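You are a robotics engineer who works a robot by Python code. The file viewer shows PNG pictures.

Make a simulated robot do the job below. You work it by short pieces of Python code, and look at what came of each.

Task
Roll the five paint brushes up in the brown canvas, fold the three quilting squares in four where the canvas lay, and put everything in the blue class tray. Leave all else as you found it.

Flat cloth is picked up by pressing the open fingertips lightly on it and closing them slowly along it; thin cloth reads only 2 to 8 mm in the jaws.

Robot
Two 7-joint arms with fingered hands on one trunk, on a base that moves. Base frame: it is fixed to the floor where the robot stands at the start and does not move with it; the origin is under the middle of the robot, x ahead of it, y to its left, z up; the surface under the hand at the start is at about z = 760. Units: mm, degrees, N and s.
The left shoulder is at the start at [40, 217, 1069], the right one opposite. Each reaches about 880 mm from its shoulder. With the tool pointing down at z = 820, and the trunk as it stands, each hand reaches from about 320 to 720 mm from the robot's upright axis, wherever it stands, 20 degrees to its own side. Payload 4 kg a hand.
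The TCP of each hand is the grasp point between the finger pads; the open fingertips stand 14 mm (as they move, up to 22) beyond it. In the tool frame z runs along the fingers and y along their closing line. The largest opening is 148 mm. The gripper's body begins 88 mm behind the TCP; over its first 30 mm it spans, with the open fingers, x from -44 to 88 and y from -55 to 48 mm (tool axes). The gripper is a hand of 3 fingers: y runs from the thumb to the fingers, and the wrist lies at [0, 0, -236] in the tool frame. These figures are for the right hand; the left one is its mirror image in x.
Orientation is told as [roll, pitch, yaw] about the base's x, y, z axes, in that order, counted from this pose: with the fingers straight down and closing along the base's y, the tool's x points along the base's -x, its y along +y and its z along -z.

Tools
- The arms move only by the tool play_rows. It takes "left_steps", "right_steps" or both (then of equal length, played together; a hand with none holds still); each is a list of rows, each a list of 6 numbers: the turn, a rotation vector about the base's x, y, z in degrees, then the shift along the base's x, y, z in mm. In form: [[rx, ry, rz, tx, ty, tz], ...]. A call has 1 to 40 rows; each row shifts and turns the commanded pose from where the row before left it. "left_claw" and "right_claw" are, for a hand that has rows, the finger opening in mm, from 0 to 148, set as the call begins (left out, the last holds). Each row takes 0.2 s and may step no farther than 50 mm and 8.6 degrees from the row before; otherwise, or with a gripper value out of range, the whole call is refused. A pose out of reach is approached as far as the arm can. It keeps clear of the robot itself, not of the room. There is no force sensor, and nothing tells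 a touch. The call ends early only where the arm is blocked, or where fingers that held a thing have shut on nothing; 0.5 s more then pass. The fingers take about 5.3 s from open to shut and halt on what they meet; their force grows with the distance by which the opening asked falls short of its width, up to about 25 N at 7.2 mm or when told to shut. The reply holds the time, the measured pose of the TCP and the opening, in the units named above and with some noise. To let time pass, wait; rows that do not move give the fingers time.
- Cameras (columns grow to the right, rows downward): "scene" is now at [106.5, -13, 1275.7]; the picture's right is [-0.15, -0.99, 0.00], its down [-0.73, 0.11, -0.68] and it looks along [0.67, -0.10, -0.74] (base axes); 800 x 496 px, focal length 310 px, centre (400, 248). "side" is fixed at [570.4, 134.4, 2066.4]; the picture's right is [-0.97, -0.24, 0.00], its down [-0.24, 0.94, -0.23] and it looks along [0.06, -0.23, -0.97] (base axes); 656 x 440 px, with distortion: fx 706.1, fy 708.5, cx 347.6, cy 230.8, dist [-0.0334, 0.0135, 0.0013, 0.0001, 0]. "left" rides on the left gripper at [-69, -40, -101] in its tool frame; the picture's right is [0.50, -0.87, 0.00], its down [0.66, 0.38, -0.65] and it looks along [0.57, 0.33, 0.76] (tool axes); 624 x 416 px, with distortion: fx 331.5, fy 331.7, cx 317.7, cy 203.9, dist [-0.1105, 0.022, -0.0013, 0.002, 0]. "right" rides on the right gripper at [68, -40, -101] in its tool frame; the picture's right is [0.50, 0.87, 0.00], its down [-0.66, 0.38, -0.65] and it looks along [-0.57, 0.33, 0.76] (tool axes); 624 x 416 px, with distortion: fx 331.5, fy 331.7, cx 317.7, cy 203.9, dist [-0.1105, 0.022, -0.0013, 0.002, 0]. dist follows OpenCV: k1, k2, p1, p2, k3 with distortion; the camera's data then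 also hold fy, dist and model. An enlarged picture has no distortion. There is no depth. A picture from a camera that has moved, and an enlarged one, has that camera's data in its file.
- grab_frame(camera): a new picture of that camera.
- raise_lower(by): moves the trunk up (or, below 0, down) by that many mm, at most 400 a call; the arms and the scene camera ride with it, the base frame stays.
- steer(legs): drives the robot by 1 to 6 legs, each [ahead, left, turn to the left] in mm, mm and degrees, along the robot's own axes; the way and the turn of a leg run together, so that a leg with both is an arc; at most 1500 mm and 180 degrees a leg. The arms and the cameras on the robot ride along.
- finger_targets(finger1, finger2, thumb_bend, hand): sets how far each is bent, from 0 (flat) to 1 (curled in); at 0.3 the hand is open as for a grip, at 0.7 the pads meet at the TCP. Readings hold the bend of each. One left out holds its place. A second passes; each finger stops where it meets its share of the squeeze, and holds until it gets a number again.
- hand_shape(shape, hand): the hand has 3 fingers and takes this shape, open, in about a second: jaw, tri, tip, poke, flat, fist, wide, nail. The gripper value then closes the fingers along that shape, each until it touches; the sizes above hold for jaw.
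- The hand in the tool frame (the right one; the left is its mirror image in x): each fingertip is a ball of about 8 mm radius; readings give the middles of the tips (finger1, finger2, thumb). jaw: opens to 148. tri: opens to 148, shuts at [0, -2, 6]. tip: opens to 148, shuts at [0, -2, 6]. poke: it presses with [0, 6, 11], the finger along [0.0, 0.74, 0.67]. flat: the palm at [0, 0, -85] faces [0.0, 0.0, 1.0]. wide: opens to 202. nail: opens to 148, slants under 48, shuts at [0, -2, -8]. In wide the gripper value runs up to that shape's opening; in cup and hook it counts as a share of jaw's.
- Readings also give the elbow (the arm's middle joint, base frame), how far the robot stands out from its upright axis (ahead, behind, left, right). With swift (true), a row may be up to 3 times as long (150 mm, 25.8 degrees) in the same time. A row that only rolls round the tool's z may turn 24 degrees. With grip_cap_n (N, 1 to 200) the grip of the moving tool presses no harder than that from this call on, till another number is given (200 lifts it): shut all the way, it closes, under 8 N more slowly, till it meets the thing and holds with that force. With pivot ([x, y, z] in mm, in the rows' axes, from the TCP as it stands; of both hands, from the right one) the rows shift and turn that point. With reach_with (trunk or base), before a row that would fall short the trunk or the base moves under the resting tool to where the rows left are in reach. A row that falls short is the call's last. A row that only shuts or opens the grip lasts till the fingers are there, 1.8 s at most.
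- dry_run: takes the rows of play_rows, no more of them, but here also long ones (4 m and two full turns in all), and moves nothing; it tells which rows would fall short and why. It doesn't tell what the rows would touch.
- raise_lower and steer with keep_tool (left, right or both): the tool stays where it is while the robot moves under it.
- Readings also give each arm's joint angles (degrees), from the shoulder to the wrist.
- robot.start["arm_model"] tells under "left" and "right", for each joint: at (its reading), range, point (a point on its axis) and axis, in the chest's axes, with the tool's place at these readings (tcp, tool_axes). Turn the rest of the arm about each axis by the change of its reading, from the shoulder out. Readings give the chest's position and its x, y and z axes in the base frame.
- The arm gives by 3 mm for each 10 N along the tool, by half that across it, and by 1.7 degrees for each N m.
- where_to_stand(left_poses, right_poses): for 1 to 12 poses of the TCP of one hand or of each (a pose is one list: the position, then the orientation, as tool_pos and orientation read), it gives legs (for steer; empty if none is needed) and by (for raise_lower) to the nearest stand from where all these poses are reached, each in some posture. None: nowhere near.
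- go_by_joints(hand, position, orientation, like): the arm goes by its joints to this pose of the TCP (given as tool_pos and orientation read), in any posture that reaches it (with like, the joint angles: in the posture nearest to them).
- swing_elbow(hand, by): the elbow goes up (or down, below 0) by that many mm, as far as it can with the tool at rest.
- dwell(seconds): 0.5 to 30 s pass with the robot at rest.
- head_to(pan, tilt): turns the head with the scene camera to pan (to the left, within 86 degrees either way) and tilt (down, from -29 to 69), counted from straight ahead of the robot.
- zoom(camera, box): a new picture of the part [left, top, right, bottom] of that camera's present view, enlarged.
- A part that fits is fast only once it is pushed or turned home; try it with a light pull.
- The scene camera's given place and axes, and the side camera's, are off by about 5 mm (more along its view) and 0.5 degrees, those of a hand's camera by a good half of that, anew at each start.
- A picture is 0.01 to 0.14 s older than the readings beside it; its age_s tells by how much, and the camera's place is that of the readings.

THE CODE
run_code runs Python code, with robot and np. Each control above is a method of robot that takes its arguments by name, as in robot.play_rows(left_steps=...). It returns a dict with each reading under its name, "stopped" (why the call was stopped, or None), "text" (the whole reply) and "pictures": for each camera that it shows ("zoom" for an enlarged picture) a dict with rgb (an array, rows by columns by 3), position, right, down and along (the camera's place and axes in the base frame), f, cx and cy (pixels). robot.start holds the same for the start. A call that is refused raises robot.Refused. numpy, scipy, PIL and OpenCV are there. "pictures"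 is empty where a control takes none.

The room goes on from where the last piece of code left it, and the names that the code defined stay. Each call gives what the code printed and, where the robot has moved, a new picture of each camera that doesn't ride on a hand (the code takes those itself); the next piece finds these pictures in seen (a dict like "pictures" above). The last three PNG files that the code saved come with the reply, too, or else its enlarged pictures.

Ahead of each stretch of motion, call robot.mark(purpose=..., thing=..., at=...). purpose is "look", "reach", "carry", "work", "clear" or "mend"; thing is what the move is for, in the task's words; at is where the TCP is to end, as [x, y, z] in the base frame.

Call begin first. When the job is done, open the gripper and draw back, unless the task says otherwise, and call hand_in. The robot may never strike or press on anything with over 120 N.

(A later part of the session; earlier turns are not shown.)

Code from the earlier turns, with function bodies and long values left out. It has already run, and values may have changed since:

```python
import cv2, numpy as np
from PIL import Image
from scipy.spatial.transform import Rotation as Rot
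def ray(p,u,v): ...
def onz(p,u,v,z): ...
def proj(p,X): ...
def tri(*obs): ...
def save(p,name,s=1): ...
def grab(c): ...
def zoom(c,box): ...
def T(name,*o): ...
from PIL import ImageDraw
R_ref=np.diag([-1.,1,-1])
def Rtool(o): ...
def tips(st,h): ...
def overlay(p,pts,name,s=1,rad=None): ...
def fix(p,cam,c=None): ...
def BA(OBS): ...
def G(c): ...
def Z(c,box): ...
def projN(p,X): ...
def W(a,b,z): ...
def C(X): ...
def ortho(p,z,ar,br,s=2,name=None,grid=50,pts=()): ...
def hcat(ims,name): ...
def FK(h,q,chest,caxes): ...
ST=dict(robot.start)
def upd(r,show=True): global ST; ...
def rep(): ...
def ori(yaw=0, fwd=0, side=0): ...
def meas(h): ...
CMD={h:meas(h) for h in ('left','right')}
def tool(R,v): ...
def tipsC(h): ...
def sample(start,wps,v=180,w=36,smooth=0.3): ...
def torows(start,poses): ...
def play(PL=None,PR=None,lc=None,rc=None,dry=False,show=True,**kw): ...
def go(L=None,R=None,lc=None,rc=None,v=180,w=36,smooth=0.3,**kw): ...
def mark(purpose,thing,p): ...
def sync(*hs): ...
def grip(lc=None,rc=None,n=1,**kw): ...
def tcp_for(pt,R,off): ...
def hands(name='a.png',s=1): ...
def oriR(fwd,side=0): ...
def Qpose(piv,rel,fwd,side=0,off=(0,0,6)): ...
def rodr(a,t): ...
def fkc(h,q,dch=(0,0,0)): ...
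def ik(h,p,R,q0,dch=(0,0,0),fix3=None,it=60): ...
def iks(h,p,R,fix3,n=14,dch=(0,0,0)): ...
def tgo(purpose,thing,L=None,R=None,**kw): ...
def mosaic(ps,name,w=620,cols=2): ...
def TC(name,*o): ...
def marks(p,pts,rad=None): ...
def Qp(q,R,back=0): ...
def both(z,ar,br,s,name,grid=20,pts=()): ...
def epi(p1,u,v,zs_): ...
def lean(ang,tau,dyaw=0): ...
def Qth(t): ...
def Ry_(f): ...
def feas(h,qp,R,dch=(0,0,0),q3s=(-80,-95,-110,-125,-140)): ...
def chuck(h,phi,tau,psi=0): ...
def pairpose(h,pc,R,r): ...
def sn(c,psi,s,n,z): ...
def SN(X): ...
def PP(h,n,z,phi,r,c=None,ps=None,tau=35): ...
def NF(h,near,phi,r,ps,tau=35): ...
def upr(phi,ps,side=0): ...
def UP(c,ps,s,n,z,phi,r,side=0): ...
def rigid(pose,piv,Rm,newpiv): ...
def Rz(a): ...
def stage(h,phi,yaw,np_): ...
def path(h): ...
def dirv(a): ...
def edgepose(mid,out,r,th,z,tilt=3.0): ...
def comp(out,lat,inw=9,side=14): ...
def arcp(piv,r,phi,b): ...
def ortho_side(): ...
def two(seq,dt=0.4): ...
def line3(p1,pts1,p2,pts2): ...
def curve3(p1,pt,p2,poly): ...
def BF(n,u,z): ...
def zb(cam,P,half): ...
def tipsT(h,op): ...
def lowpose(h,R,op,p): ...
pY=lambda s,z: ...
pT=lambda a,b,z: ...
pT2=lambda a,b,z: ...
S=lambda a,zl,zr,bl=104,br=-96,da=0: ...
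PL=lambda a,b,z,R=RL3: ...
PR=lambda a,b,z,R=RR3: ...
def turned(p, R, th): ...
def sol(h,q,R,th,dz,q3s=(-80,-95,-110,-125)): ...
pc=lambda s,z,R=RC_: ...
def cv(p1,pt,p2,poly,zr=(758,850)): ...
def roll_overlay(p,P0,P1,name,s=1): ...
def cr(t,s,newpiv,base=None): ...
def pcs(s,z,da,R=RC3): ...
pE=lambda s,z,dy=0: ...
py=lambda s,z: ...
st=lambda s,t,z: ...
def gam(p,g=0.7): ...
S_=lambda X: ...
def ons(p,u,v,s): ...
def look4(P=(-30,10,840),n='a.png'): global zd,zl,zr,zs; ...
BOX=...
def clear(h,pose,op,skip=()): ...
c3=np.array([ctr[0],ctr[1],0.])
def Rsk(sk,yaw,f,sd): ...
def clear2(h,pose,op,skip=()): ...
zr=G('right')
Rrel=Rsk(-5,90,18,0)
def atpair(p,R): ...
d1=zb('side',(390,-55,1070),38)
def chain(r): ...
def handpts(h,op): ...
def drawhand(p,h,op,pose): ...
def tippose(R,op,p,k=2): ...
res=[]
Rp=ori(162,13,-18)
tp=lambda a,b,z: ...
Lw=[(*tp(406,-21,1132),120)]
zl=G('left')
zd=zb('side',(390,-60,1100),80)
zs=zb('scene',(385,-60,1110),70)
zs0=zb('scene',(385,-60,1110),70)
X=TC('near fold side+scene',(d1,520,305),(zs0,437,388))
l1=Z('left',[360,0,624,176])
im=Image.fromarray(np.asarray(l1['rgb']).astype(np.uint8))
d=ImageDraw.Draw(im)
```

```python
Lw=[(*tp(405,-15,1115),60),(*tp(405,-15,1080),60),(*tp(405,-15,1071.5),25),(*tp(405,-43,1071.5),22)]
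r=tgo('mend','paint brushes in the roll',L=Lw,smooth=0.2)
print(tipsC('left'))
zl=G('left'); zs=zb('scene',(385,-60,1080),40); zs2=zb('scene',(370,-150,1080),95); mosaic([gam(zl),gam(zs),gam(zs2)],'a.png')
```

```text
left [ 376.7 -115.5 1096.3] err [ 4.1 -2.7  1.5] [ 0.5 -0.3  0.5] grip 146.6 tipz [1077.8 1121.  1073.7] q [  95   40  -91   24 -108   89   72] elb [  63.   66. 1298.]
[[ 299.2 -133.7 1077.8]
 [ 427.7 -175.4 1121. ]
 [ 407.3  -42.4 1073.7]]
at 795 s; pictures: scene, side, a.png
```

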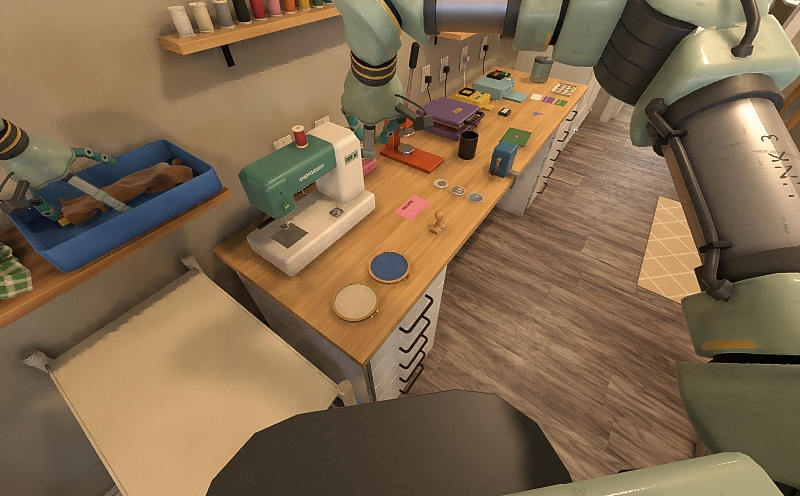

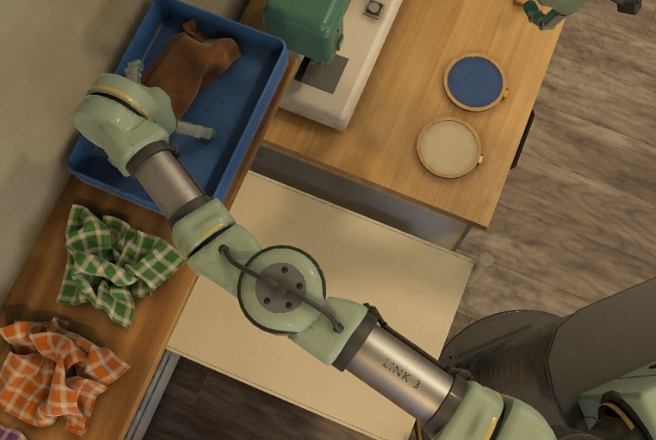

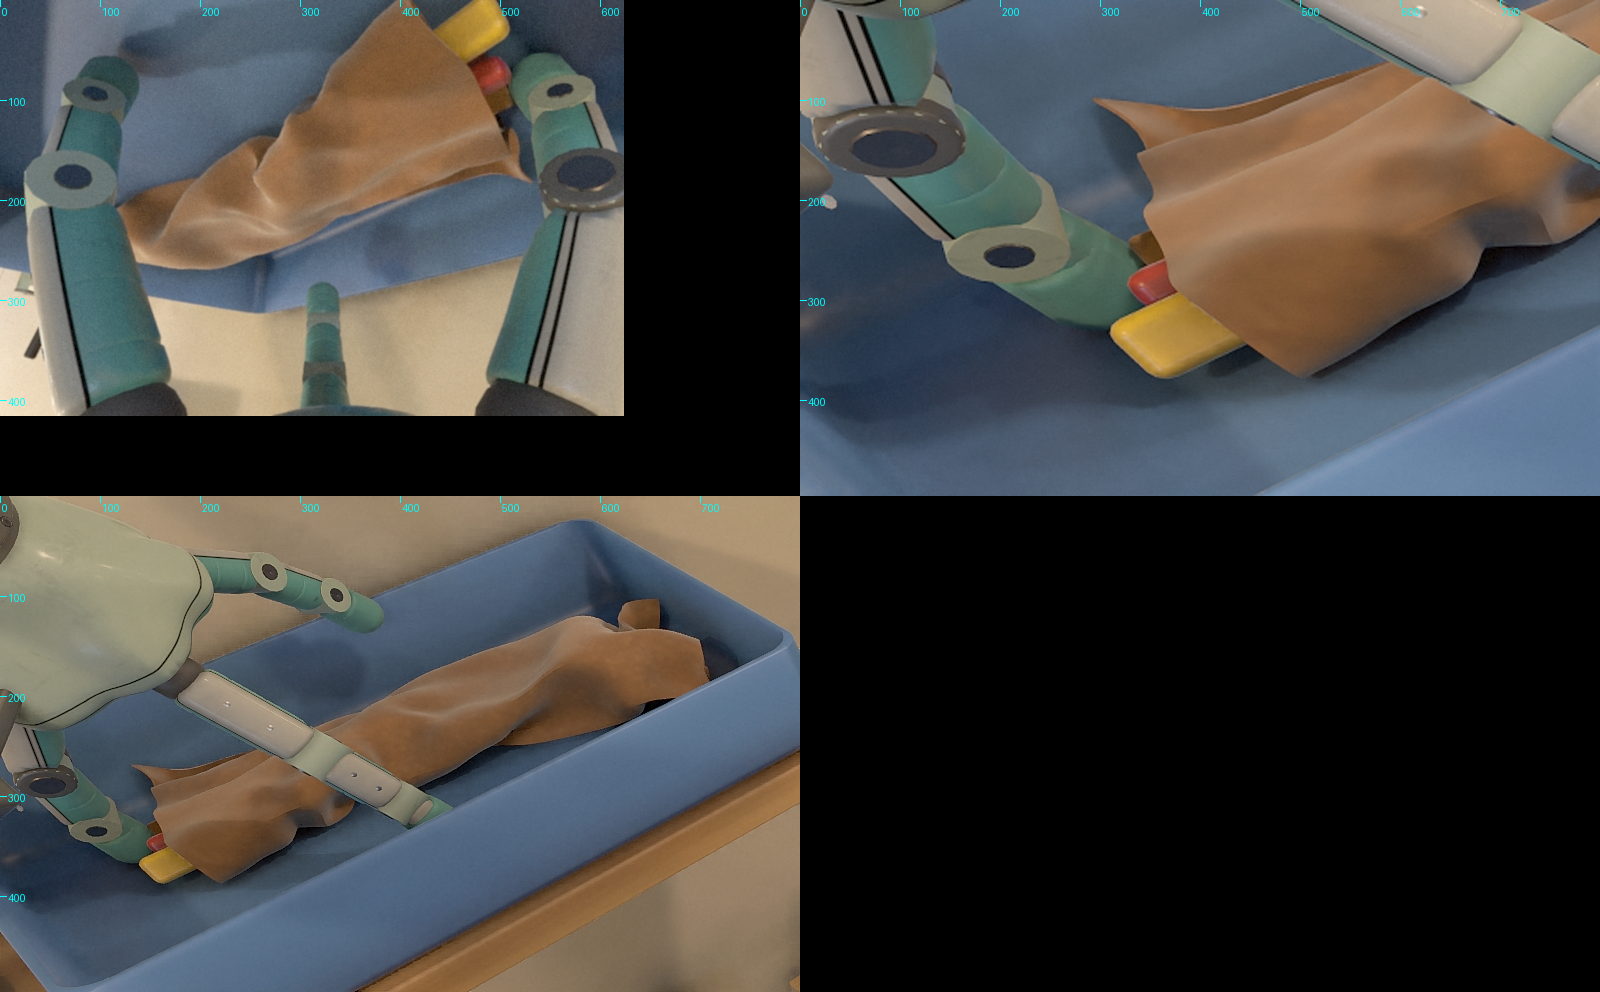

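```python
Lw=[(*tp(403,-24,1077),45),(*tp(377,-24,1078),60),(*tp(377,-44,1078),22)]
r=tgo('mend','paint brushes in the roll',L=Lw,smooth=0.2)
print(tipsC('left'))
zl=G('left'); zs=zb('scene',(385,-60,1080),40); zs2=zb('scene',(370,-150,1080),95); mosaic([gam(zl),gam(zs),gam(zs2)],'a.png')
```

```text
left [ 346.4 -117.1 1101.3] err [ 1.8 -3.2 -0. ] [-0.2 -0.   0.3] grip 147.8 tipz [1083.3 1126.6 1077.7] q [  96   50  -91   48 -110   87   88] elb [  67.  127. 1298.]
[[ 268.7 -135.3 1083.3]
 [ 397.4 -176.8 1126.6]
 [ 377.1  -44.3 1077.7]]
at 798 s; pictures: scene, side, a.png
```

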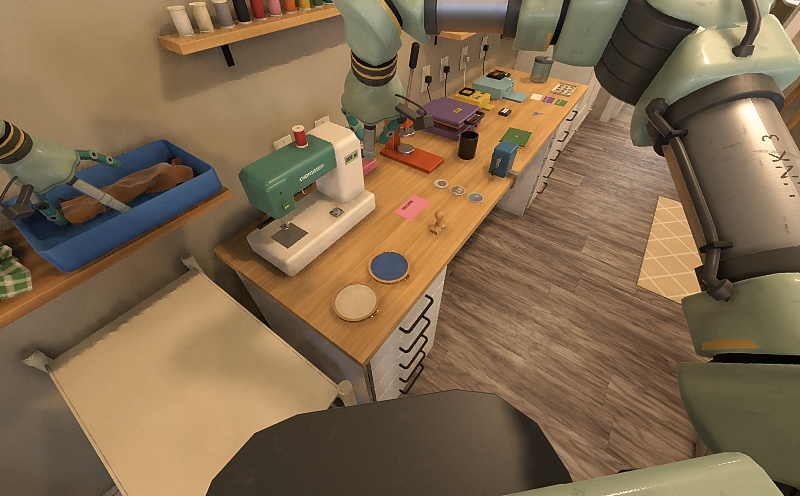

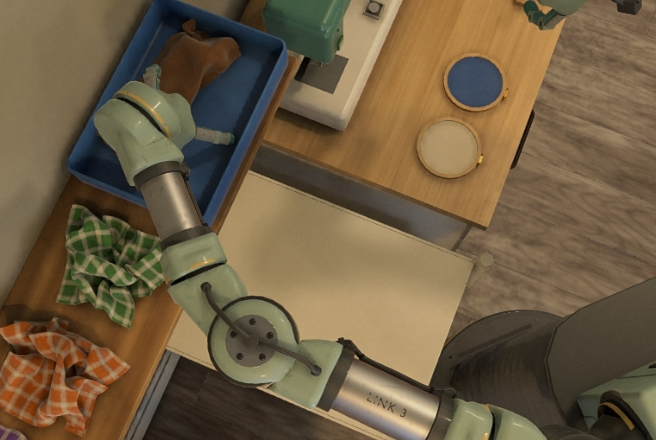

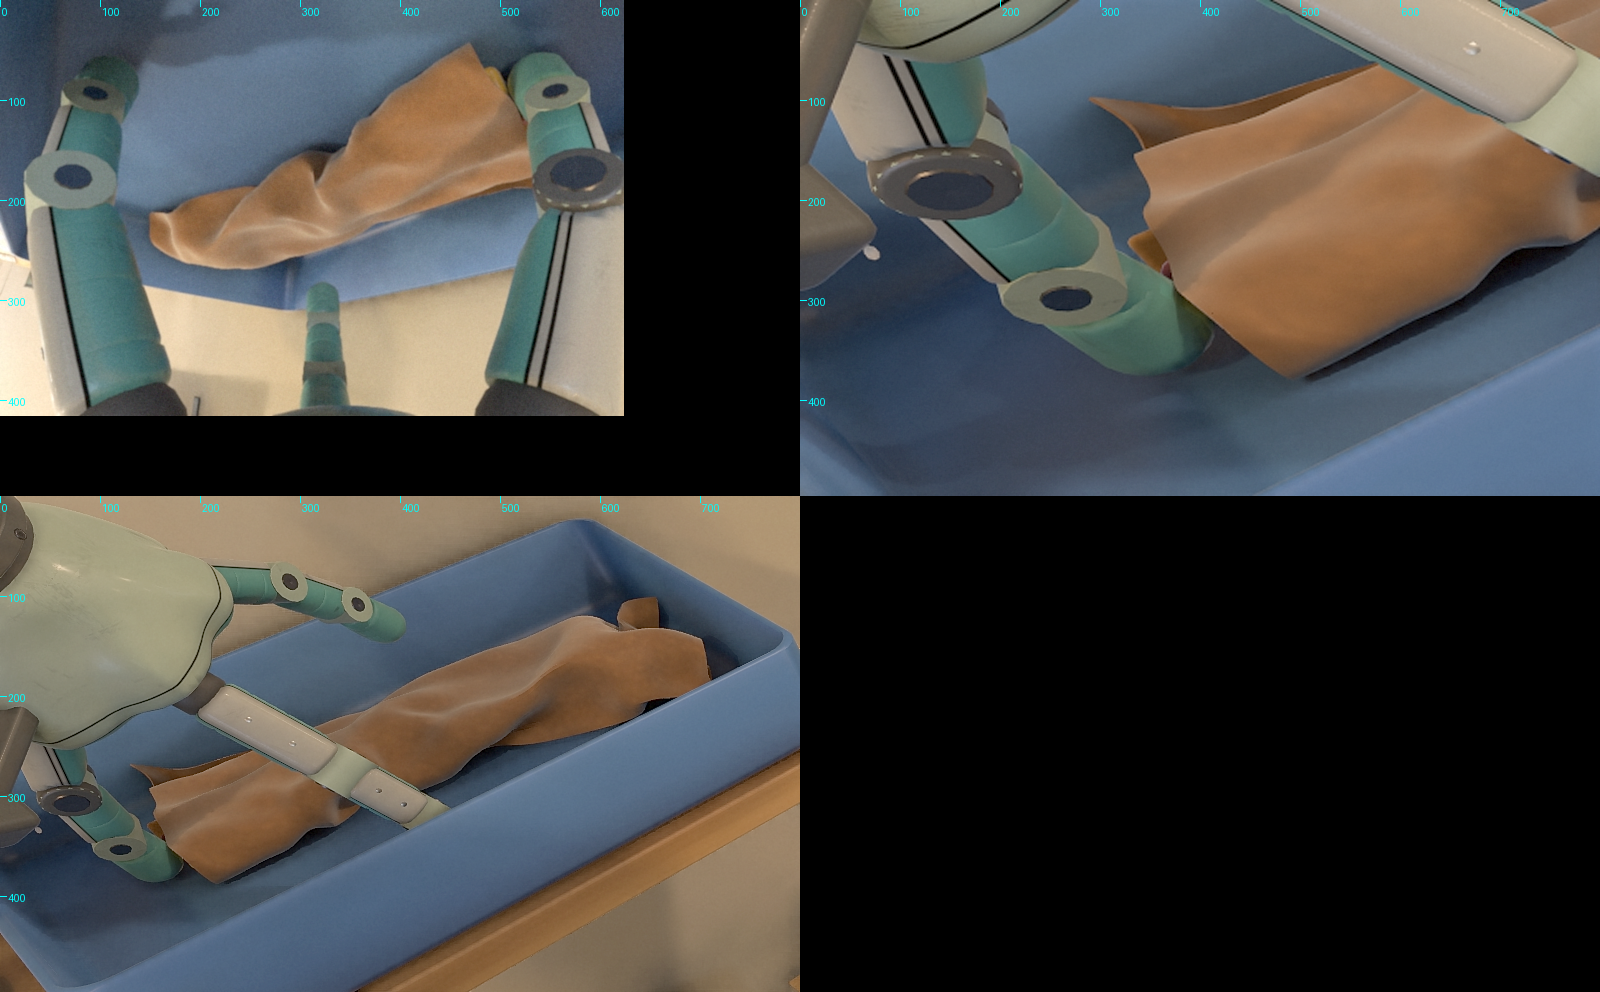

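```python
Lw=[(*tp(377,-28,1081),45),(*tp(375,-27,1135),110)]
r=tgo('clear','brown canvas roll',L=Lw,smooth=0.2) if False else None
Lw+=[(*Qp((250,-20,1215),ori(130,22,-8)),150)]
print([clear2('left',p,148,('roll',))[0] for p in sample(CMD['left'],Lw,w=40)])
r=tgo('clear','brown canvas roll',L=Lw,w=40,smooth=0.25)
both(1072,(230,465),(-310,20),2.5,'a.png')
```

```text
[(9, 'floor', [0, -82, 6]), (11, 'floor', [0, -82, 6]), (14, 'front', [-71, 41, 6]), (13, 'front', [-71, 41, 6]), (18, 'front', [-71, 41, 6]), (23, 'front', [-71, 41, 6]), (30, 'front', [-71, 41, 6]), (42, 'front', [-71, 41, 6]), (58, 'front', [-71, 41, 6]), (73, 'front', [-71, 41, 6]), (79, 'front', [-71, 41, 6])]
left [ 249.2  -22.  1220.5] err [ 1.4 -2.8 -0. ] [-0.2 -0.1  0. ] grip 147.8 tipz [1182.9 1230.8 1231.8] q [ 125   67 -107   91 -128  108   71] elb [  33.  253. 1361.]
at 802 s; pictures: scene, side, a.png
```

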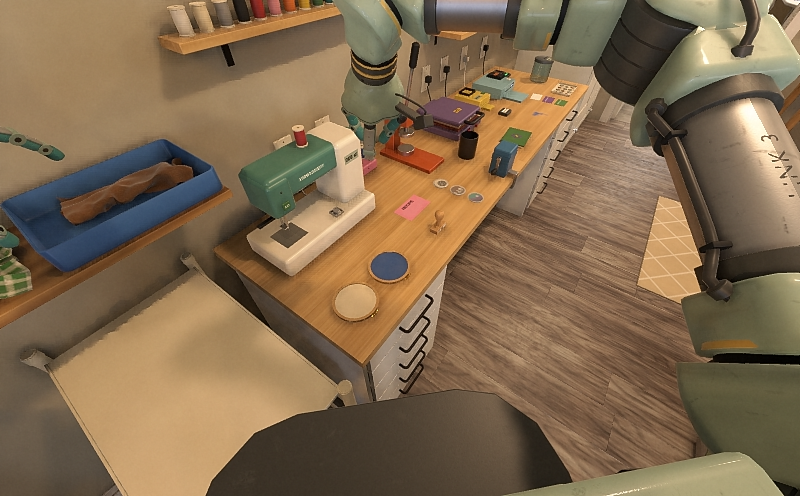

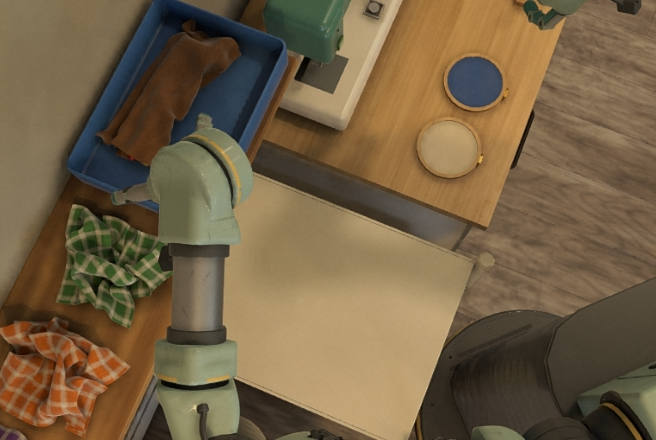

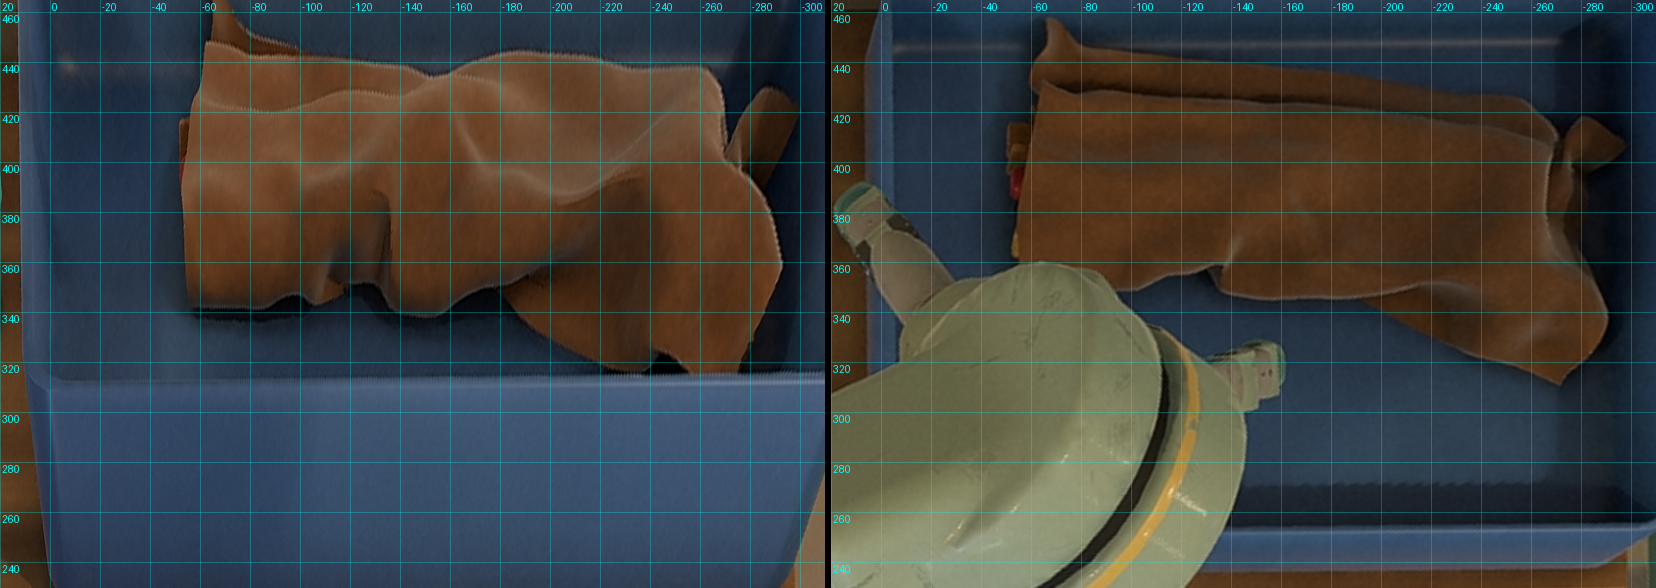

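```python
Rm=Rot.from_euler('z',45.4,degrees=True)
mark('reach','green quilting square',c3+Rm.apply(CMD['left'][0]-c3))
r=upd(robot.steer(legs=[[0,0,45.2]])); print(r['stopped'], r['robot x, y, heading'],C(np.array([*r['robot x, y, heading'][:2],0])))
for h in ('left','right'): CMD[h]=meas(h)
g1=zb('side',(335,100,1070),85); g2=zb('scene',(335,100,1070),48); o1=zb('side',(335,260,1070),85); o2=zb('scene',(335,260,1070),50)
mosaic([g1,g2,o1,o2],'a.png')
```

```text
left cart [  44.   508.5 1221. ] ori [-12.3, 20.3, 163.0] grip 147.8 q [125.0, 66.7, -106.8, 91.2, -127.8, 107.6, 71.2] elb [-304.   545.2 1361. ]
right cart [ 145.5  -19.5 1201.7] ori [-5.9, -24.5, 11.0] grip 26.9 q [114.3, 14.7, -102.1, 81.4, -114.8, 90.1, 112.6] elb [-103.5 -273.6 1413. ]
None [119.4, 56.0, -7.9] [-477.4   -0.7    0. ]
at 804 s; pictures: scene, side, a.png
```

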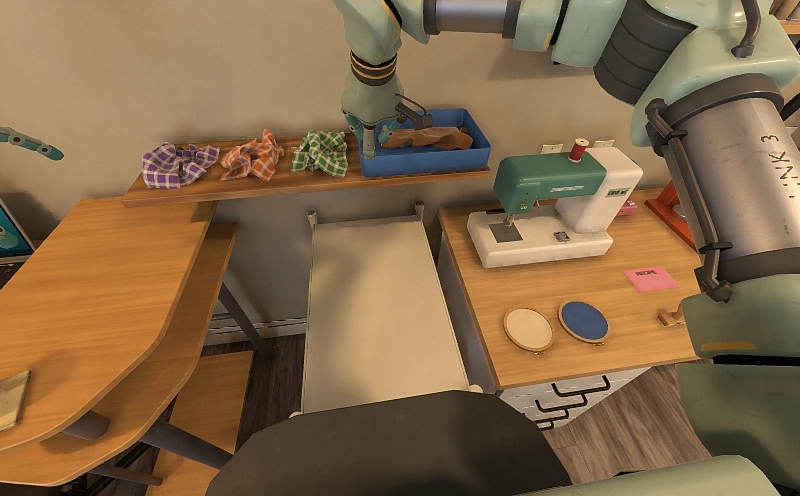

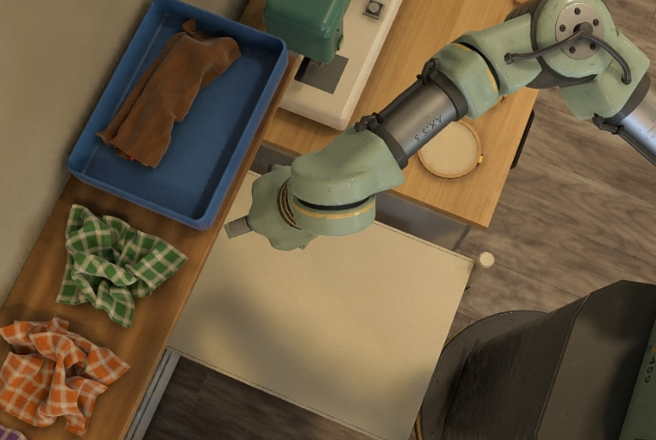

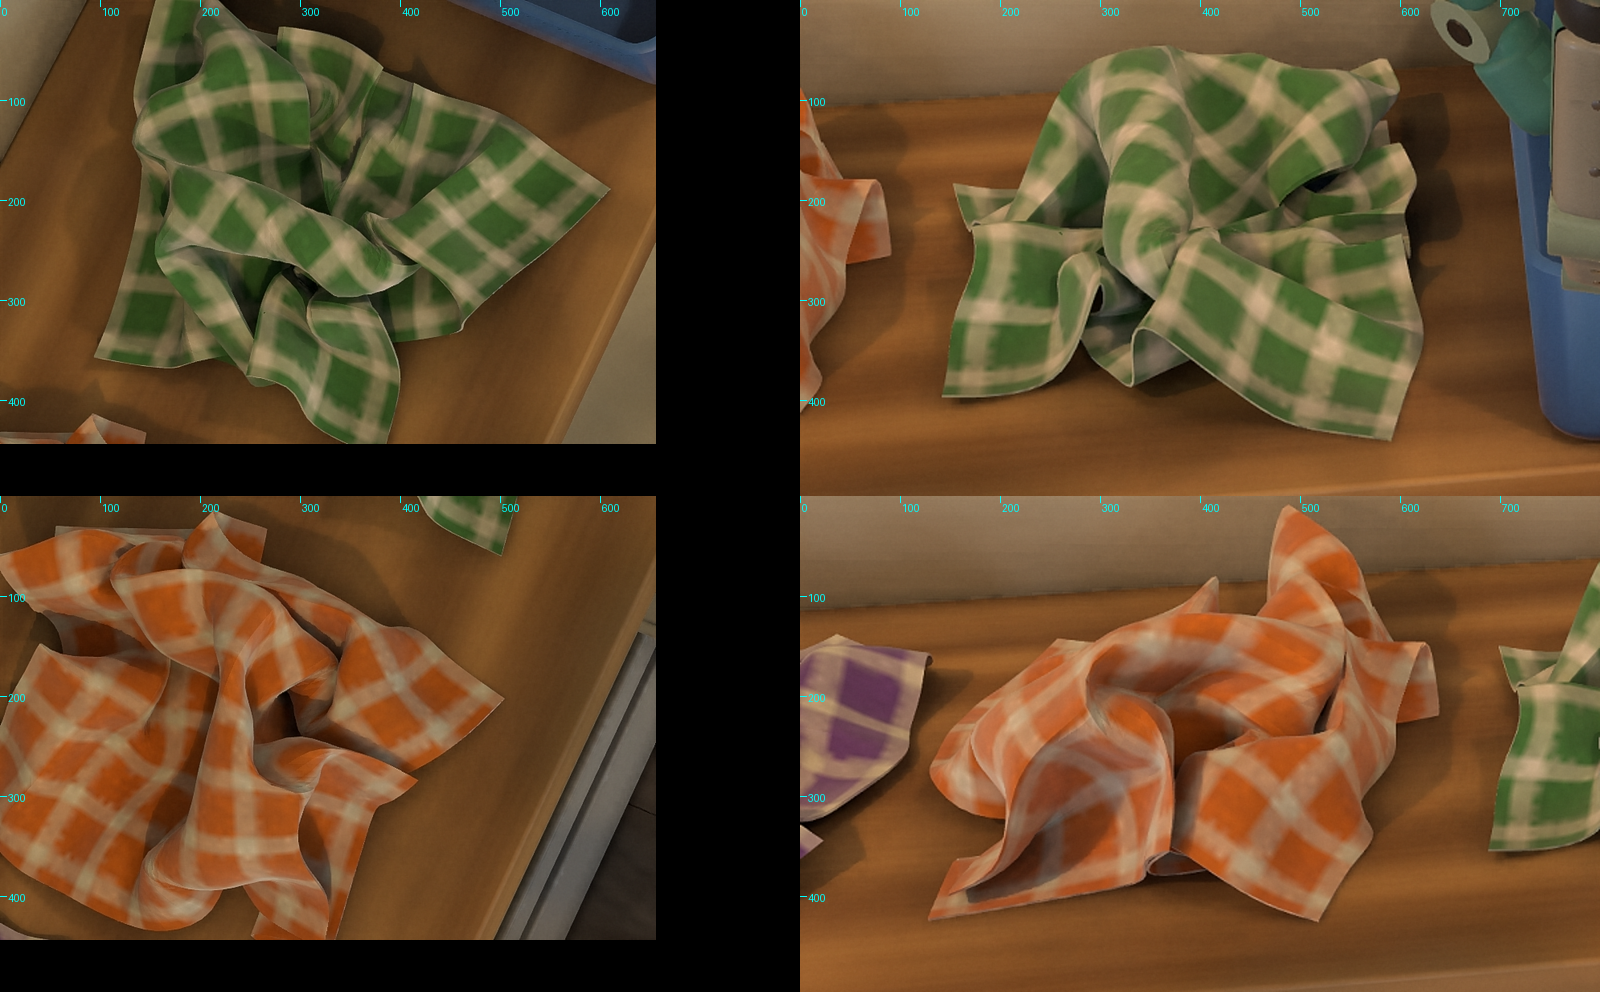

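```python
both(1064,(220,450),(0,210),3.6,'a.png')
g1b=zb('side',(300,160,1065),40); g1c=zb('side',(275,60,1065),40); g2b=zb('scene',(300,160,1065),22); g2c=zb('scene',(275,60,1065),22)
mosaic([g1b,g2b,g1c,g2c],'b.png')
```

```text
at 804 s; pictures: a.png, b.png
```

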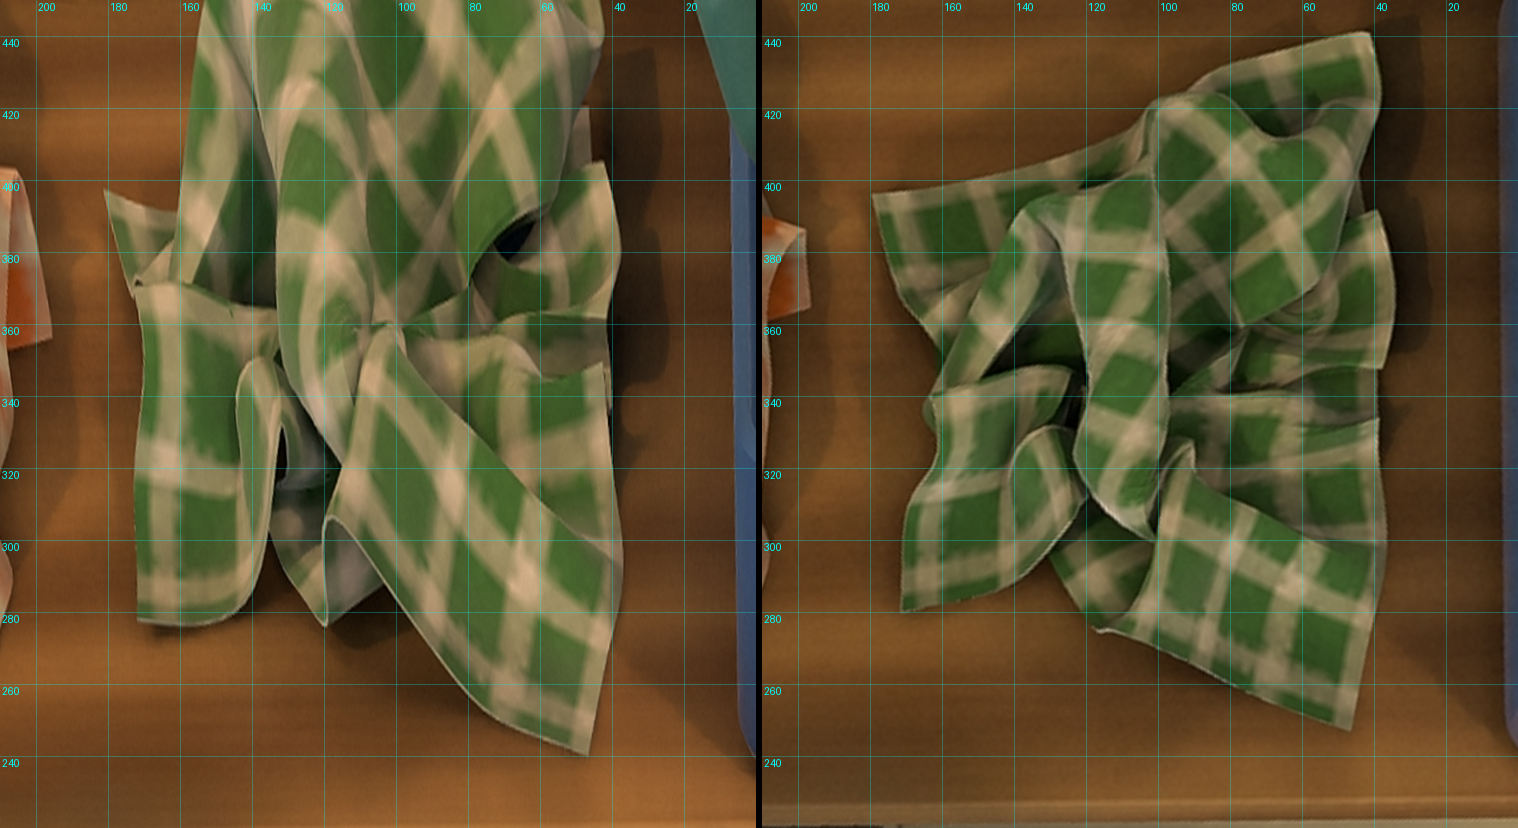

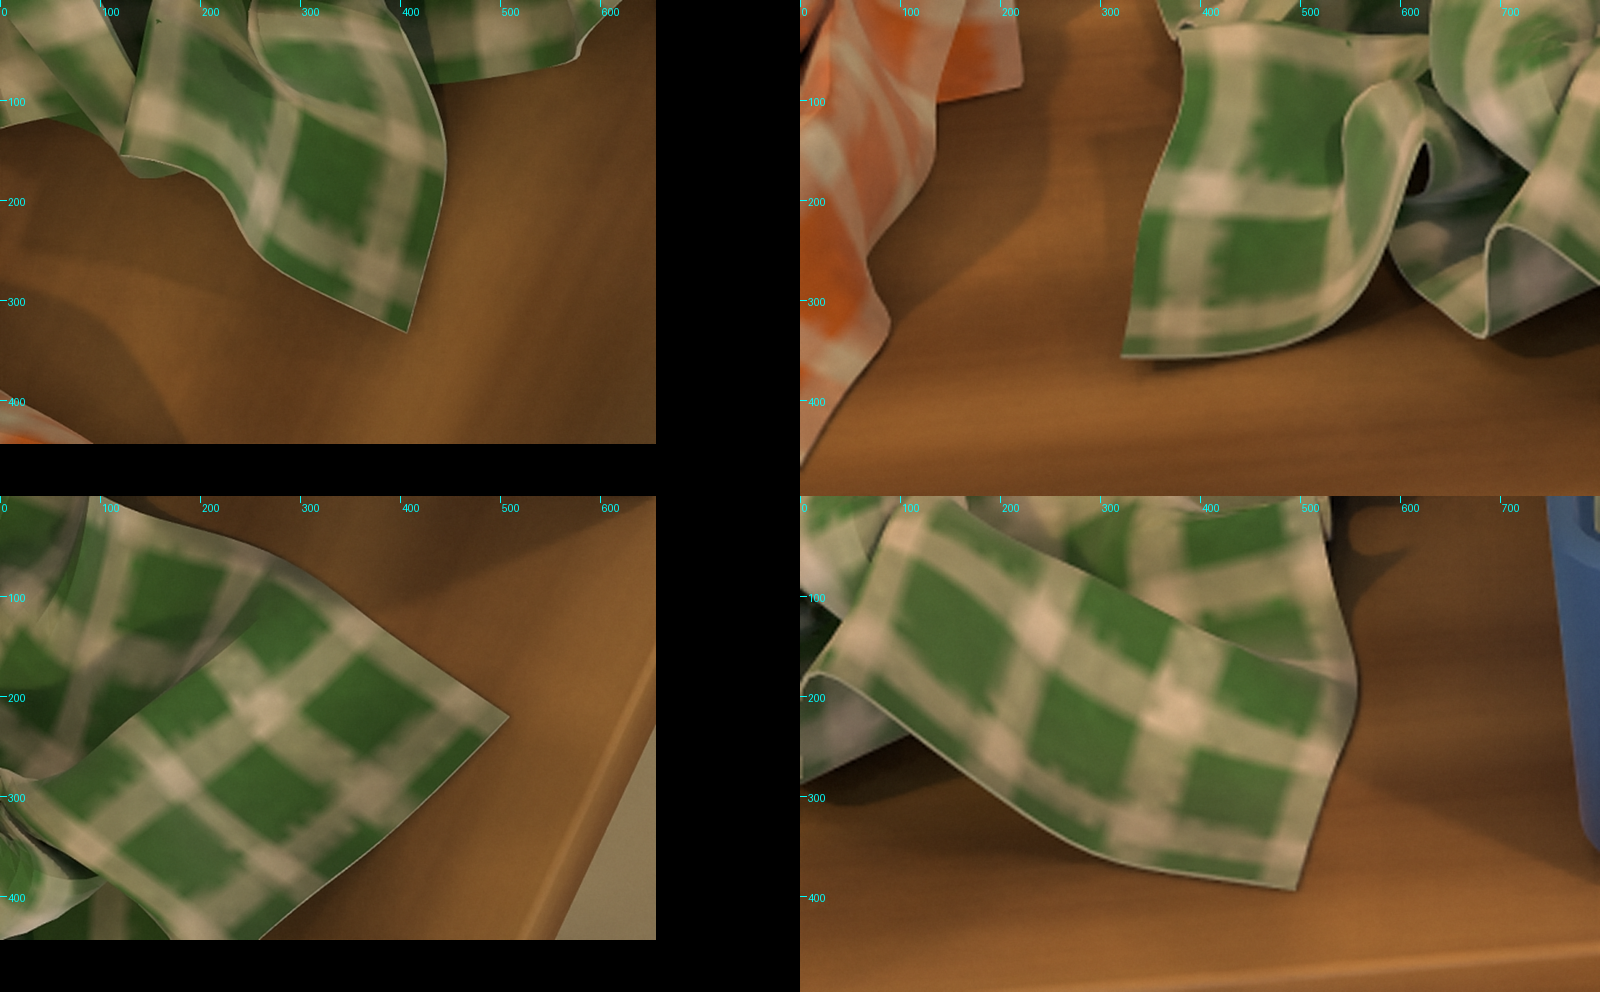

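```python
gA=TC('A',(g1b,407,333),(g2b,322,357)); gB=TC('B',(g1c,508,221),(g2c,498,394))
TC('A x1',(g1b,265,195),(g2b,405,190)); TC('A x2',(g1b,372,272),(g2b,382,325)); TC('A x3',(g1b,400,135),(g2b,550,280)); TC('B x1',(g1c,265,215),(g2c,375,218)); TC('B x2',(g1c,372,295),(g2c,342,330))
for k in ('roll','roll2'): BOX.pop(k)
BOX['shelf']=([228,-310,1036],[470,560,1057])
def Rsh(sk,f): return Rsk(sk,90,f,0)
def thumbpose(h,R,op,p): return (np.array(p,float)-tool(R,tipsT(h,op)[2]),R)
def clear3(h,pose,op,drop=()):
    H=handpts(h,op); X=pose[0]+pose[1].apply(H[:,:3]@R_ref.T); out=[]
    for k,(lo,hi) in BOX.items():
        d=np.linalg.norm(np.maximum(0,np.maximum(np.array(lo)-X,X-np.array(hi))),axis=1)-H[:,3]; d[list(drop)]=999; i=d.argmin(); out.append((round(d[i]),k,H[i,:3].round().astype(int).tolist()))
    return min(out)
def hh(pl,opl,pr,opr):
    A=handpts('left',opl);B=handpts('right',opr); XA=pl[0]+pl[1].apply(A[:,:3]@R_ref.T); XB=pr[0]+pr[1].apply(B[:,:3]@R_ref.T)
    return round((np.linalg.norm(XA[:,None]-XB[None],axis=2)-A[:,3][:,None]-B[:,3][None]).min())
TH_=list(range(24,28))
for f in (60,70,80,88):
    for op in (70,84,100):
        print(f,op,[[clear3('left',thumbpose('left',Rsh(-18,f),op,(a,156,z)),op,TH_)[0] for z in (1066,1086)] for a in (298,308)],[clear3('right',thumbpose('right',Rsh(22,f),op-14,(277,66,z)),op-14,TH_)[0] for z in (1066,1078)],hh(thumbpose('left',Rsh(-18,f),op,(305,156,1066)),op,thumbpose('right',Rsh(22,f),op-14,(277,66,1066)),op-14))
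```

```text
A [ 280.1  171.8 1062.6] [0.4, 0.4]
B [ 248.5   46.6 1058.4] [0.3, 0.3]
A x1 [ 310.9  160.4 1070.8] [0.9, 0.9]
A x2 [ 291.3  164.9 1060.2] [0.4, 0.4]
A x3 [ 297.4  141.  1061.9] [0.1, 0.1]
B x1 [ 286.5   63.4 1065.2] [0.6, 0.6]
B x2 [ 263.9   68.6 1061. ] [0.6, 0.6]
60 70 [[-13, -13], [-13, -13]] [-8, -13] 16
60 84 [[-6, -13], [-6, -13]] [-1, -12] 13
60 100 [[3, -7], [-2, -13]] [7, -4] 10
70 70 [[-3, -13], [-7, -13]] [-3, -8] 10
70 84 [[4, -11], [-1, -12]] [4, -4] 7
70 100 [[12, -3], [7, -9]] [13, 4] 2
80 70 [[9, -11], [0, -11]] [8, -4] 5
80 84 [[7, -4], [-1, -4]] [15, 4] 0
80 100 [[1, 5], [-4, 1]] [13, 12] -4
88 70 [[1, 0], [-4, -4]] [14, 3] 1
88 84 [[-3, 6], [-11, -4]] [11, 11] -4
88 100 [[-8, 5], [-13, -2]] [6, 15] -9
at 804 s; pictures: none, as the robot has not moved
```

```python
both(1064,(220,460),(180,540),2.3,'a.png')
p1=zb('scene',(330,430,1070),55); o3=zb('side',(290,300,1065),50); o4=zb('scene',(290,300,1065),30); p2=Z('side',[0,380,90,440])
mosaic([p1,o4,o3,p2],'b.png')
```

```text
at 804 s; pictures: a.png, b.png
```

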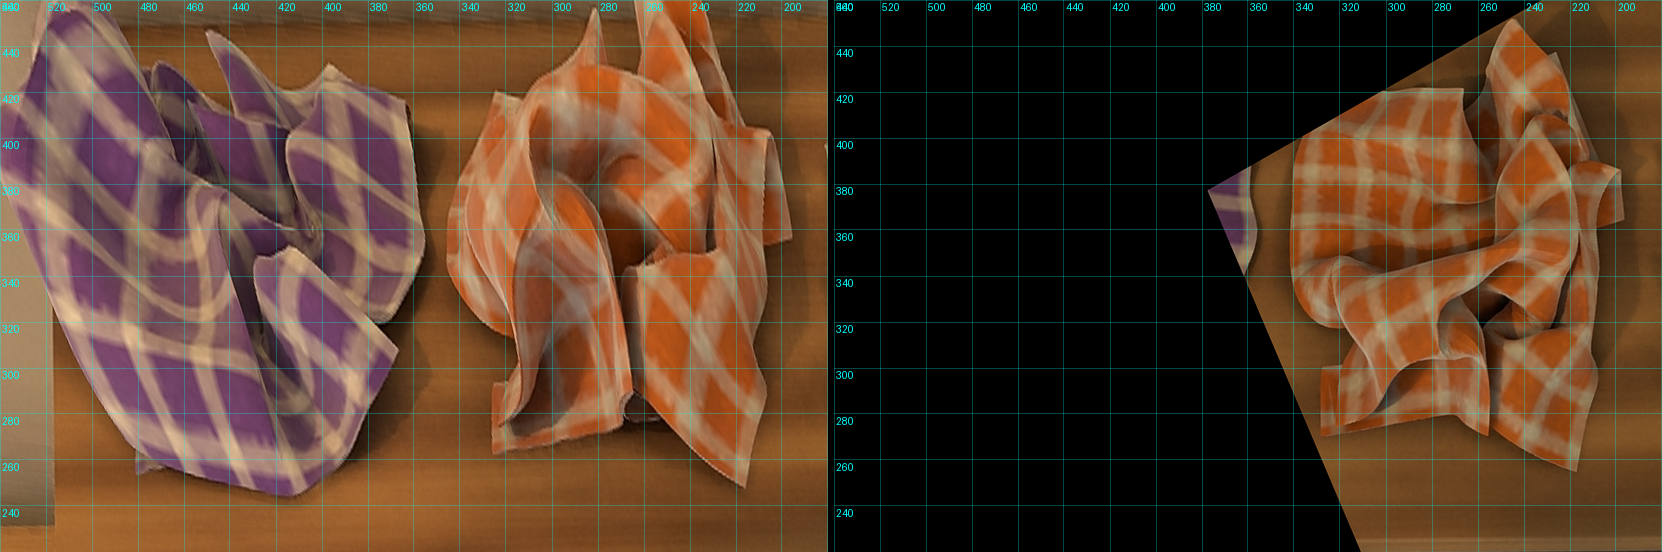

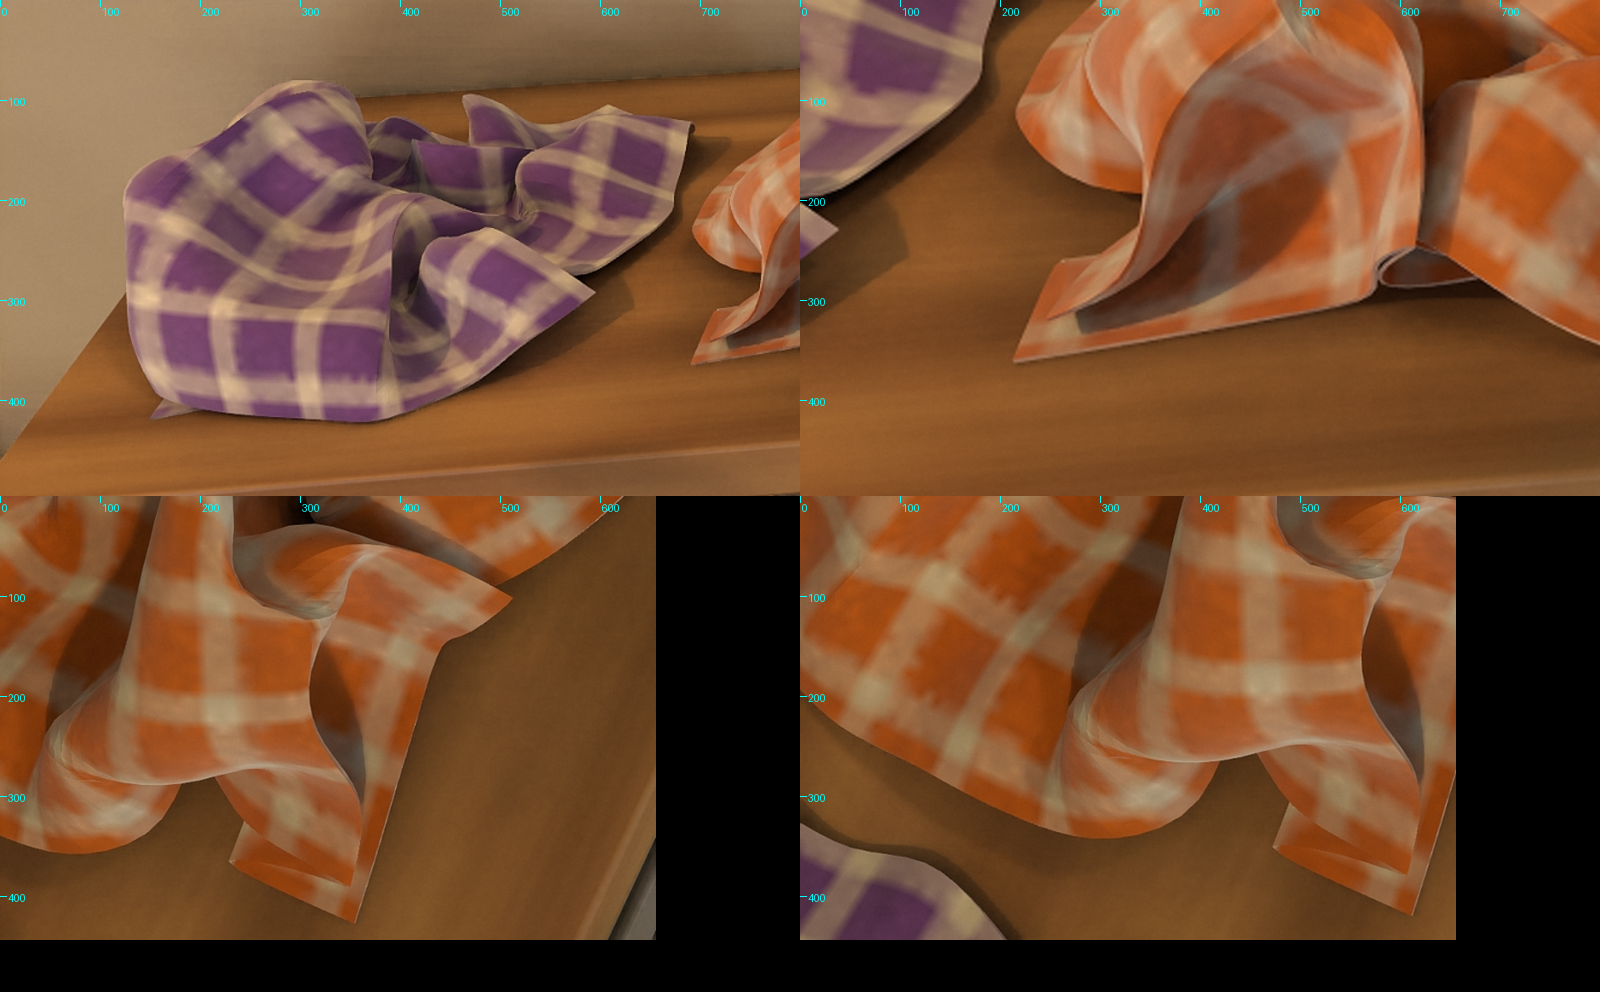

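```python
def pairpose(h,R,op,p):
    T=tipsT(h,op); return (np.array(p,float)-tool(R,(T[0]+T[1])/2),R)
RLg=Rsk(-16,90,36,0); RRg=Rsk(22,90,42,0)
hl=pairpose('left',RLg,6,(312,157,1096)); hr=pairpose('right',RRg,12,(280,65,1090))
seq=[(Qp((150,300,1200),Rsk(-16,125,28,0)),Qp((175,-5,1185),Rsk(12,55,32,0)),1.6),(Qp((265,185,1150),RLg),Qp((235,40,1140),RRg),1.6),(hl,hr,1.4)]
kw=two(seq); SL=sample(CMD['left'],kw['L'],smooth=0.5); SR=sample(CMD['right'],kw['R'],smooth=0.5)
ops=[max(6,148-28*0.2*(i+1)) for i in range(len(SL))]
print([hh(a,o,b,20) for a,b,o in zip(SL,SR,ops)]); print([clear3('right',b,20)[0] for b in SR]); print([clear3('left',b,o)[0] for b,o in zip(SL,ops)])
print(hh(pairpose('left',RLg,6,(312,157,1066)),6,pairpose('right',RRg,12,(280,65,1066)),12))
r=go(**kw,dry=True,smooth=0.5)
```

```text
[400, 389, 366, 338, 310, 282, 257, 232, 209, 188, 168, 152, 136, 122, 108, 95, 84, 73, 64, 57, 52, 46, 41, 37, 33, 32]
[107, 105, 102, 98, 95, 92, 89, 86, 82, 77, 70, 60, 50, 41, 31, 23, 18, 13, 8, 3, -1, -5, -8, -11, -9, -8]
[202, 200, 196, 192, 188, 183, 177, 170, 164, 159, 146, 131, 117, 105, 95, 87, 82, 78, 73, 67, 60, 54, 48, 42, 36, 32, 30]
31
27 rows: every row is in reach
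left fingertips at the last pose, as now bent (base frame): [[928.0, 165.0, 1075.0], [868.0, 36.0, 1075.0], [988.0, 58.0, 1147.0]]
right fingertips at the last pose, as now bent (base frame): [[881.0, -18.0, 1088.0], [871.0, 19.0, 1089.0], [899.0, 6.0, 1109.0]]
at 804 s; pictures: scene, side
```

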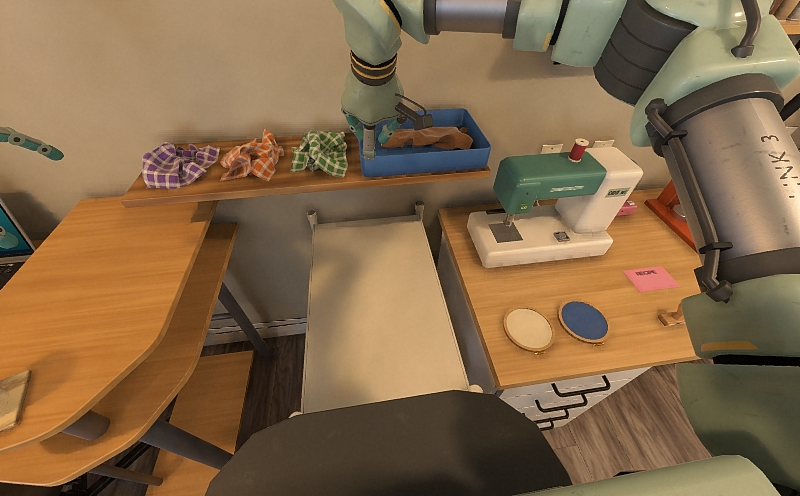

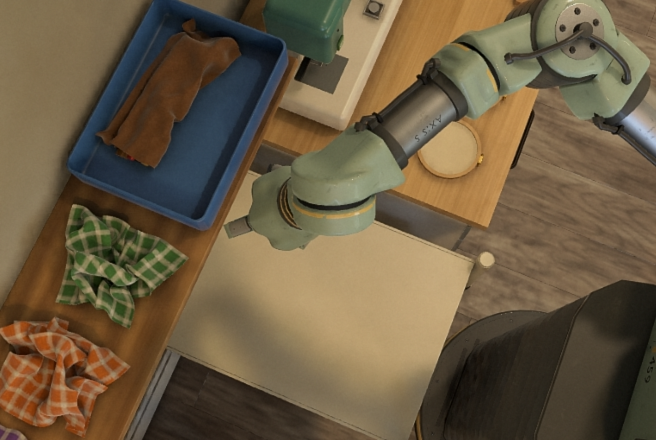

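```python
pLc=pairpose('left',RLg,6,(312,157,1066)); res=[]
for sk in (0,6,12,18):
  for yaw in (45,60,75,90):
    for f in (36,42,48):
        R_=Rsk(sk,yaw,f,0); cs=[]
        for p in ((280,66,1066),(255,60,1066),(232,55,1066),(279,66,1090)):
            ps=lowpose('right',R_,8,p); H=handpts('right',8); X=ps[0]+R_.apply(H[:,:3]@R_ref.T)
            for k in ('left','front'):
                lo,hi=BOX[k]; cs.append((np.linalg.norm(np.maximum(0,np.maximum(np.array(lo)-X,X-np.array(hi))),axis=1)-H[:,3]).min())
        ps=lowpose('right',R_,8,(280,66,1066)); wr=ps[0]+tool(R_,[0,0,-236])
        res.append((round(min(cs)),hh(pLc,6,ps,8),sk,yaw,f,round(np.linalg.norm(wr-[-436,-217,1270]))))
for x in sorted(res,key=lambda x:-min(x[0],x[1]))[:10]: print(x)
```

```text
(14, 11, 6, 90, 48, 607)
(14, 11, 12, 75, 48, 602)
(14, 10, 18, 60, 48, 599)
(14, 9, 12, 75, 42, 619)
(9, 11, 12, 90, 42, 618)
(9, 18, 12, 90, 48, 601)
(9, 11, 18, 75, 36, 636)
(9, 14, 18, 75, 42, 616)
(9, 15, 18, 75, 48, 598)
(12, 7, 18, 45, 42, 617)
at 804 s; pictures: none, as the robot has not moved
```

```python
RRg=Rsk(9,90,46,0); RLg=Rsk(-18,90,36,0)
hl=pairpose('left',RLg,6,(312,157,1094)); hr=pairpose('right',RRg,8,(280,66,1084))
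seq=[(Qp((150,300,1200),Rsk(-16,125,28,0)),Qp((165,10,1190),Rsk(6,55,34,0)),1.8),(Qp((265,185,1155),RLg),Qp((232,62,1145),RRg),1.8),(hl,hr,1.4)]
kw=two(seq); SL=sample(CMD['left'],kw['L'],smooth=0.5); SR=sample(CMD['right'],kw['R'],smooth=0.5)
ops=[max(6,148-28*0.2*(i+1)) for i in range(len(SL))]
print([hh(a,o,b,8) for a,b,o in zip(SL,SR,ops)]); cr_=[clear3('right',b,8)[0] for b in SR]; print(cr_)
assert min(cr_)>8
r=tgo('reach','green quilting square',**kw,smooth=0.5,lc=6,rc=8,grip_cap_n=200)
print(tipsC('left'),tipsC('right'))
zl=G('left'); zr=G('right'); zs=zb('scene',(290,110,1075),70); mosaic([zl,zr,zs],'a.png')
```

```text
[399, 387, 363, 332, 304, 277, 252, 227, 202, 180, 160, 143, 127, 112, 98, 85, 72, 60, 50, 44, 40, 38, 36, 34, 30, 27, 24, 23]
[108, 107, 105, 103, 102, 100, 98, 97, 95, 92, 87, 81, 73, 65, 58, 51, 46, 43, 38, 32, 25, 18, 12, 5, 3, 3, 3, 3]
Traceback (most recent call last):
  File "code290", line 7, in <module>
    assert min(cr_)>8
           ^^^^^^^^^^
AssertionError
at 804 s; pictures: none, as the robot has not moved
```

```python
print(clear3('right',hr,8), clear2('right',hr,8), clear2('right',pairpose('right',RRg,8,(280,66,1066)),8))
print(BOX)
```

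```text
(3, 'front', [35, 20, -51]) [(3, 'front', [35, 20, -51]), (3, 'left', [35, 20, -51])] [(0, 'shelf', [10, 6, 6]), (3, 'front', [35, 20, -51])]
{'front': ([234, -304, 1040], [244, 8, 1114]), 'left': ([234, -1, 1040], [460, 8, 1114]), 'right': ([234, -304, 1040], [460, -295, 1114]), 'back': ([451, -304, 1040], [460, 8, 1114]), 'floor': ([234, -304, 1040], [460, 8, 1061]), 'shelf': ([228, -310, 1036], [470, 560, 1057]), 'wall': ([464, -900, 0], [600, 900, 2000])}
at 804 s; pictures: none, as the robot has not moved
```

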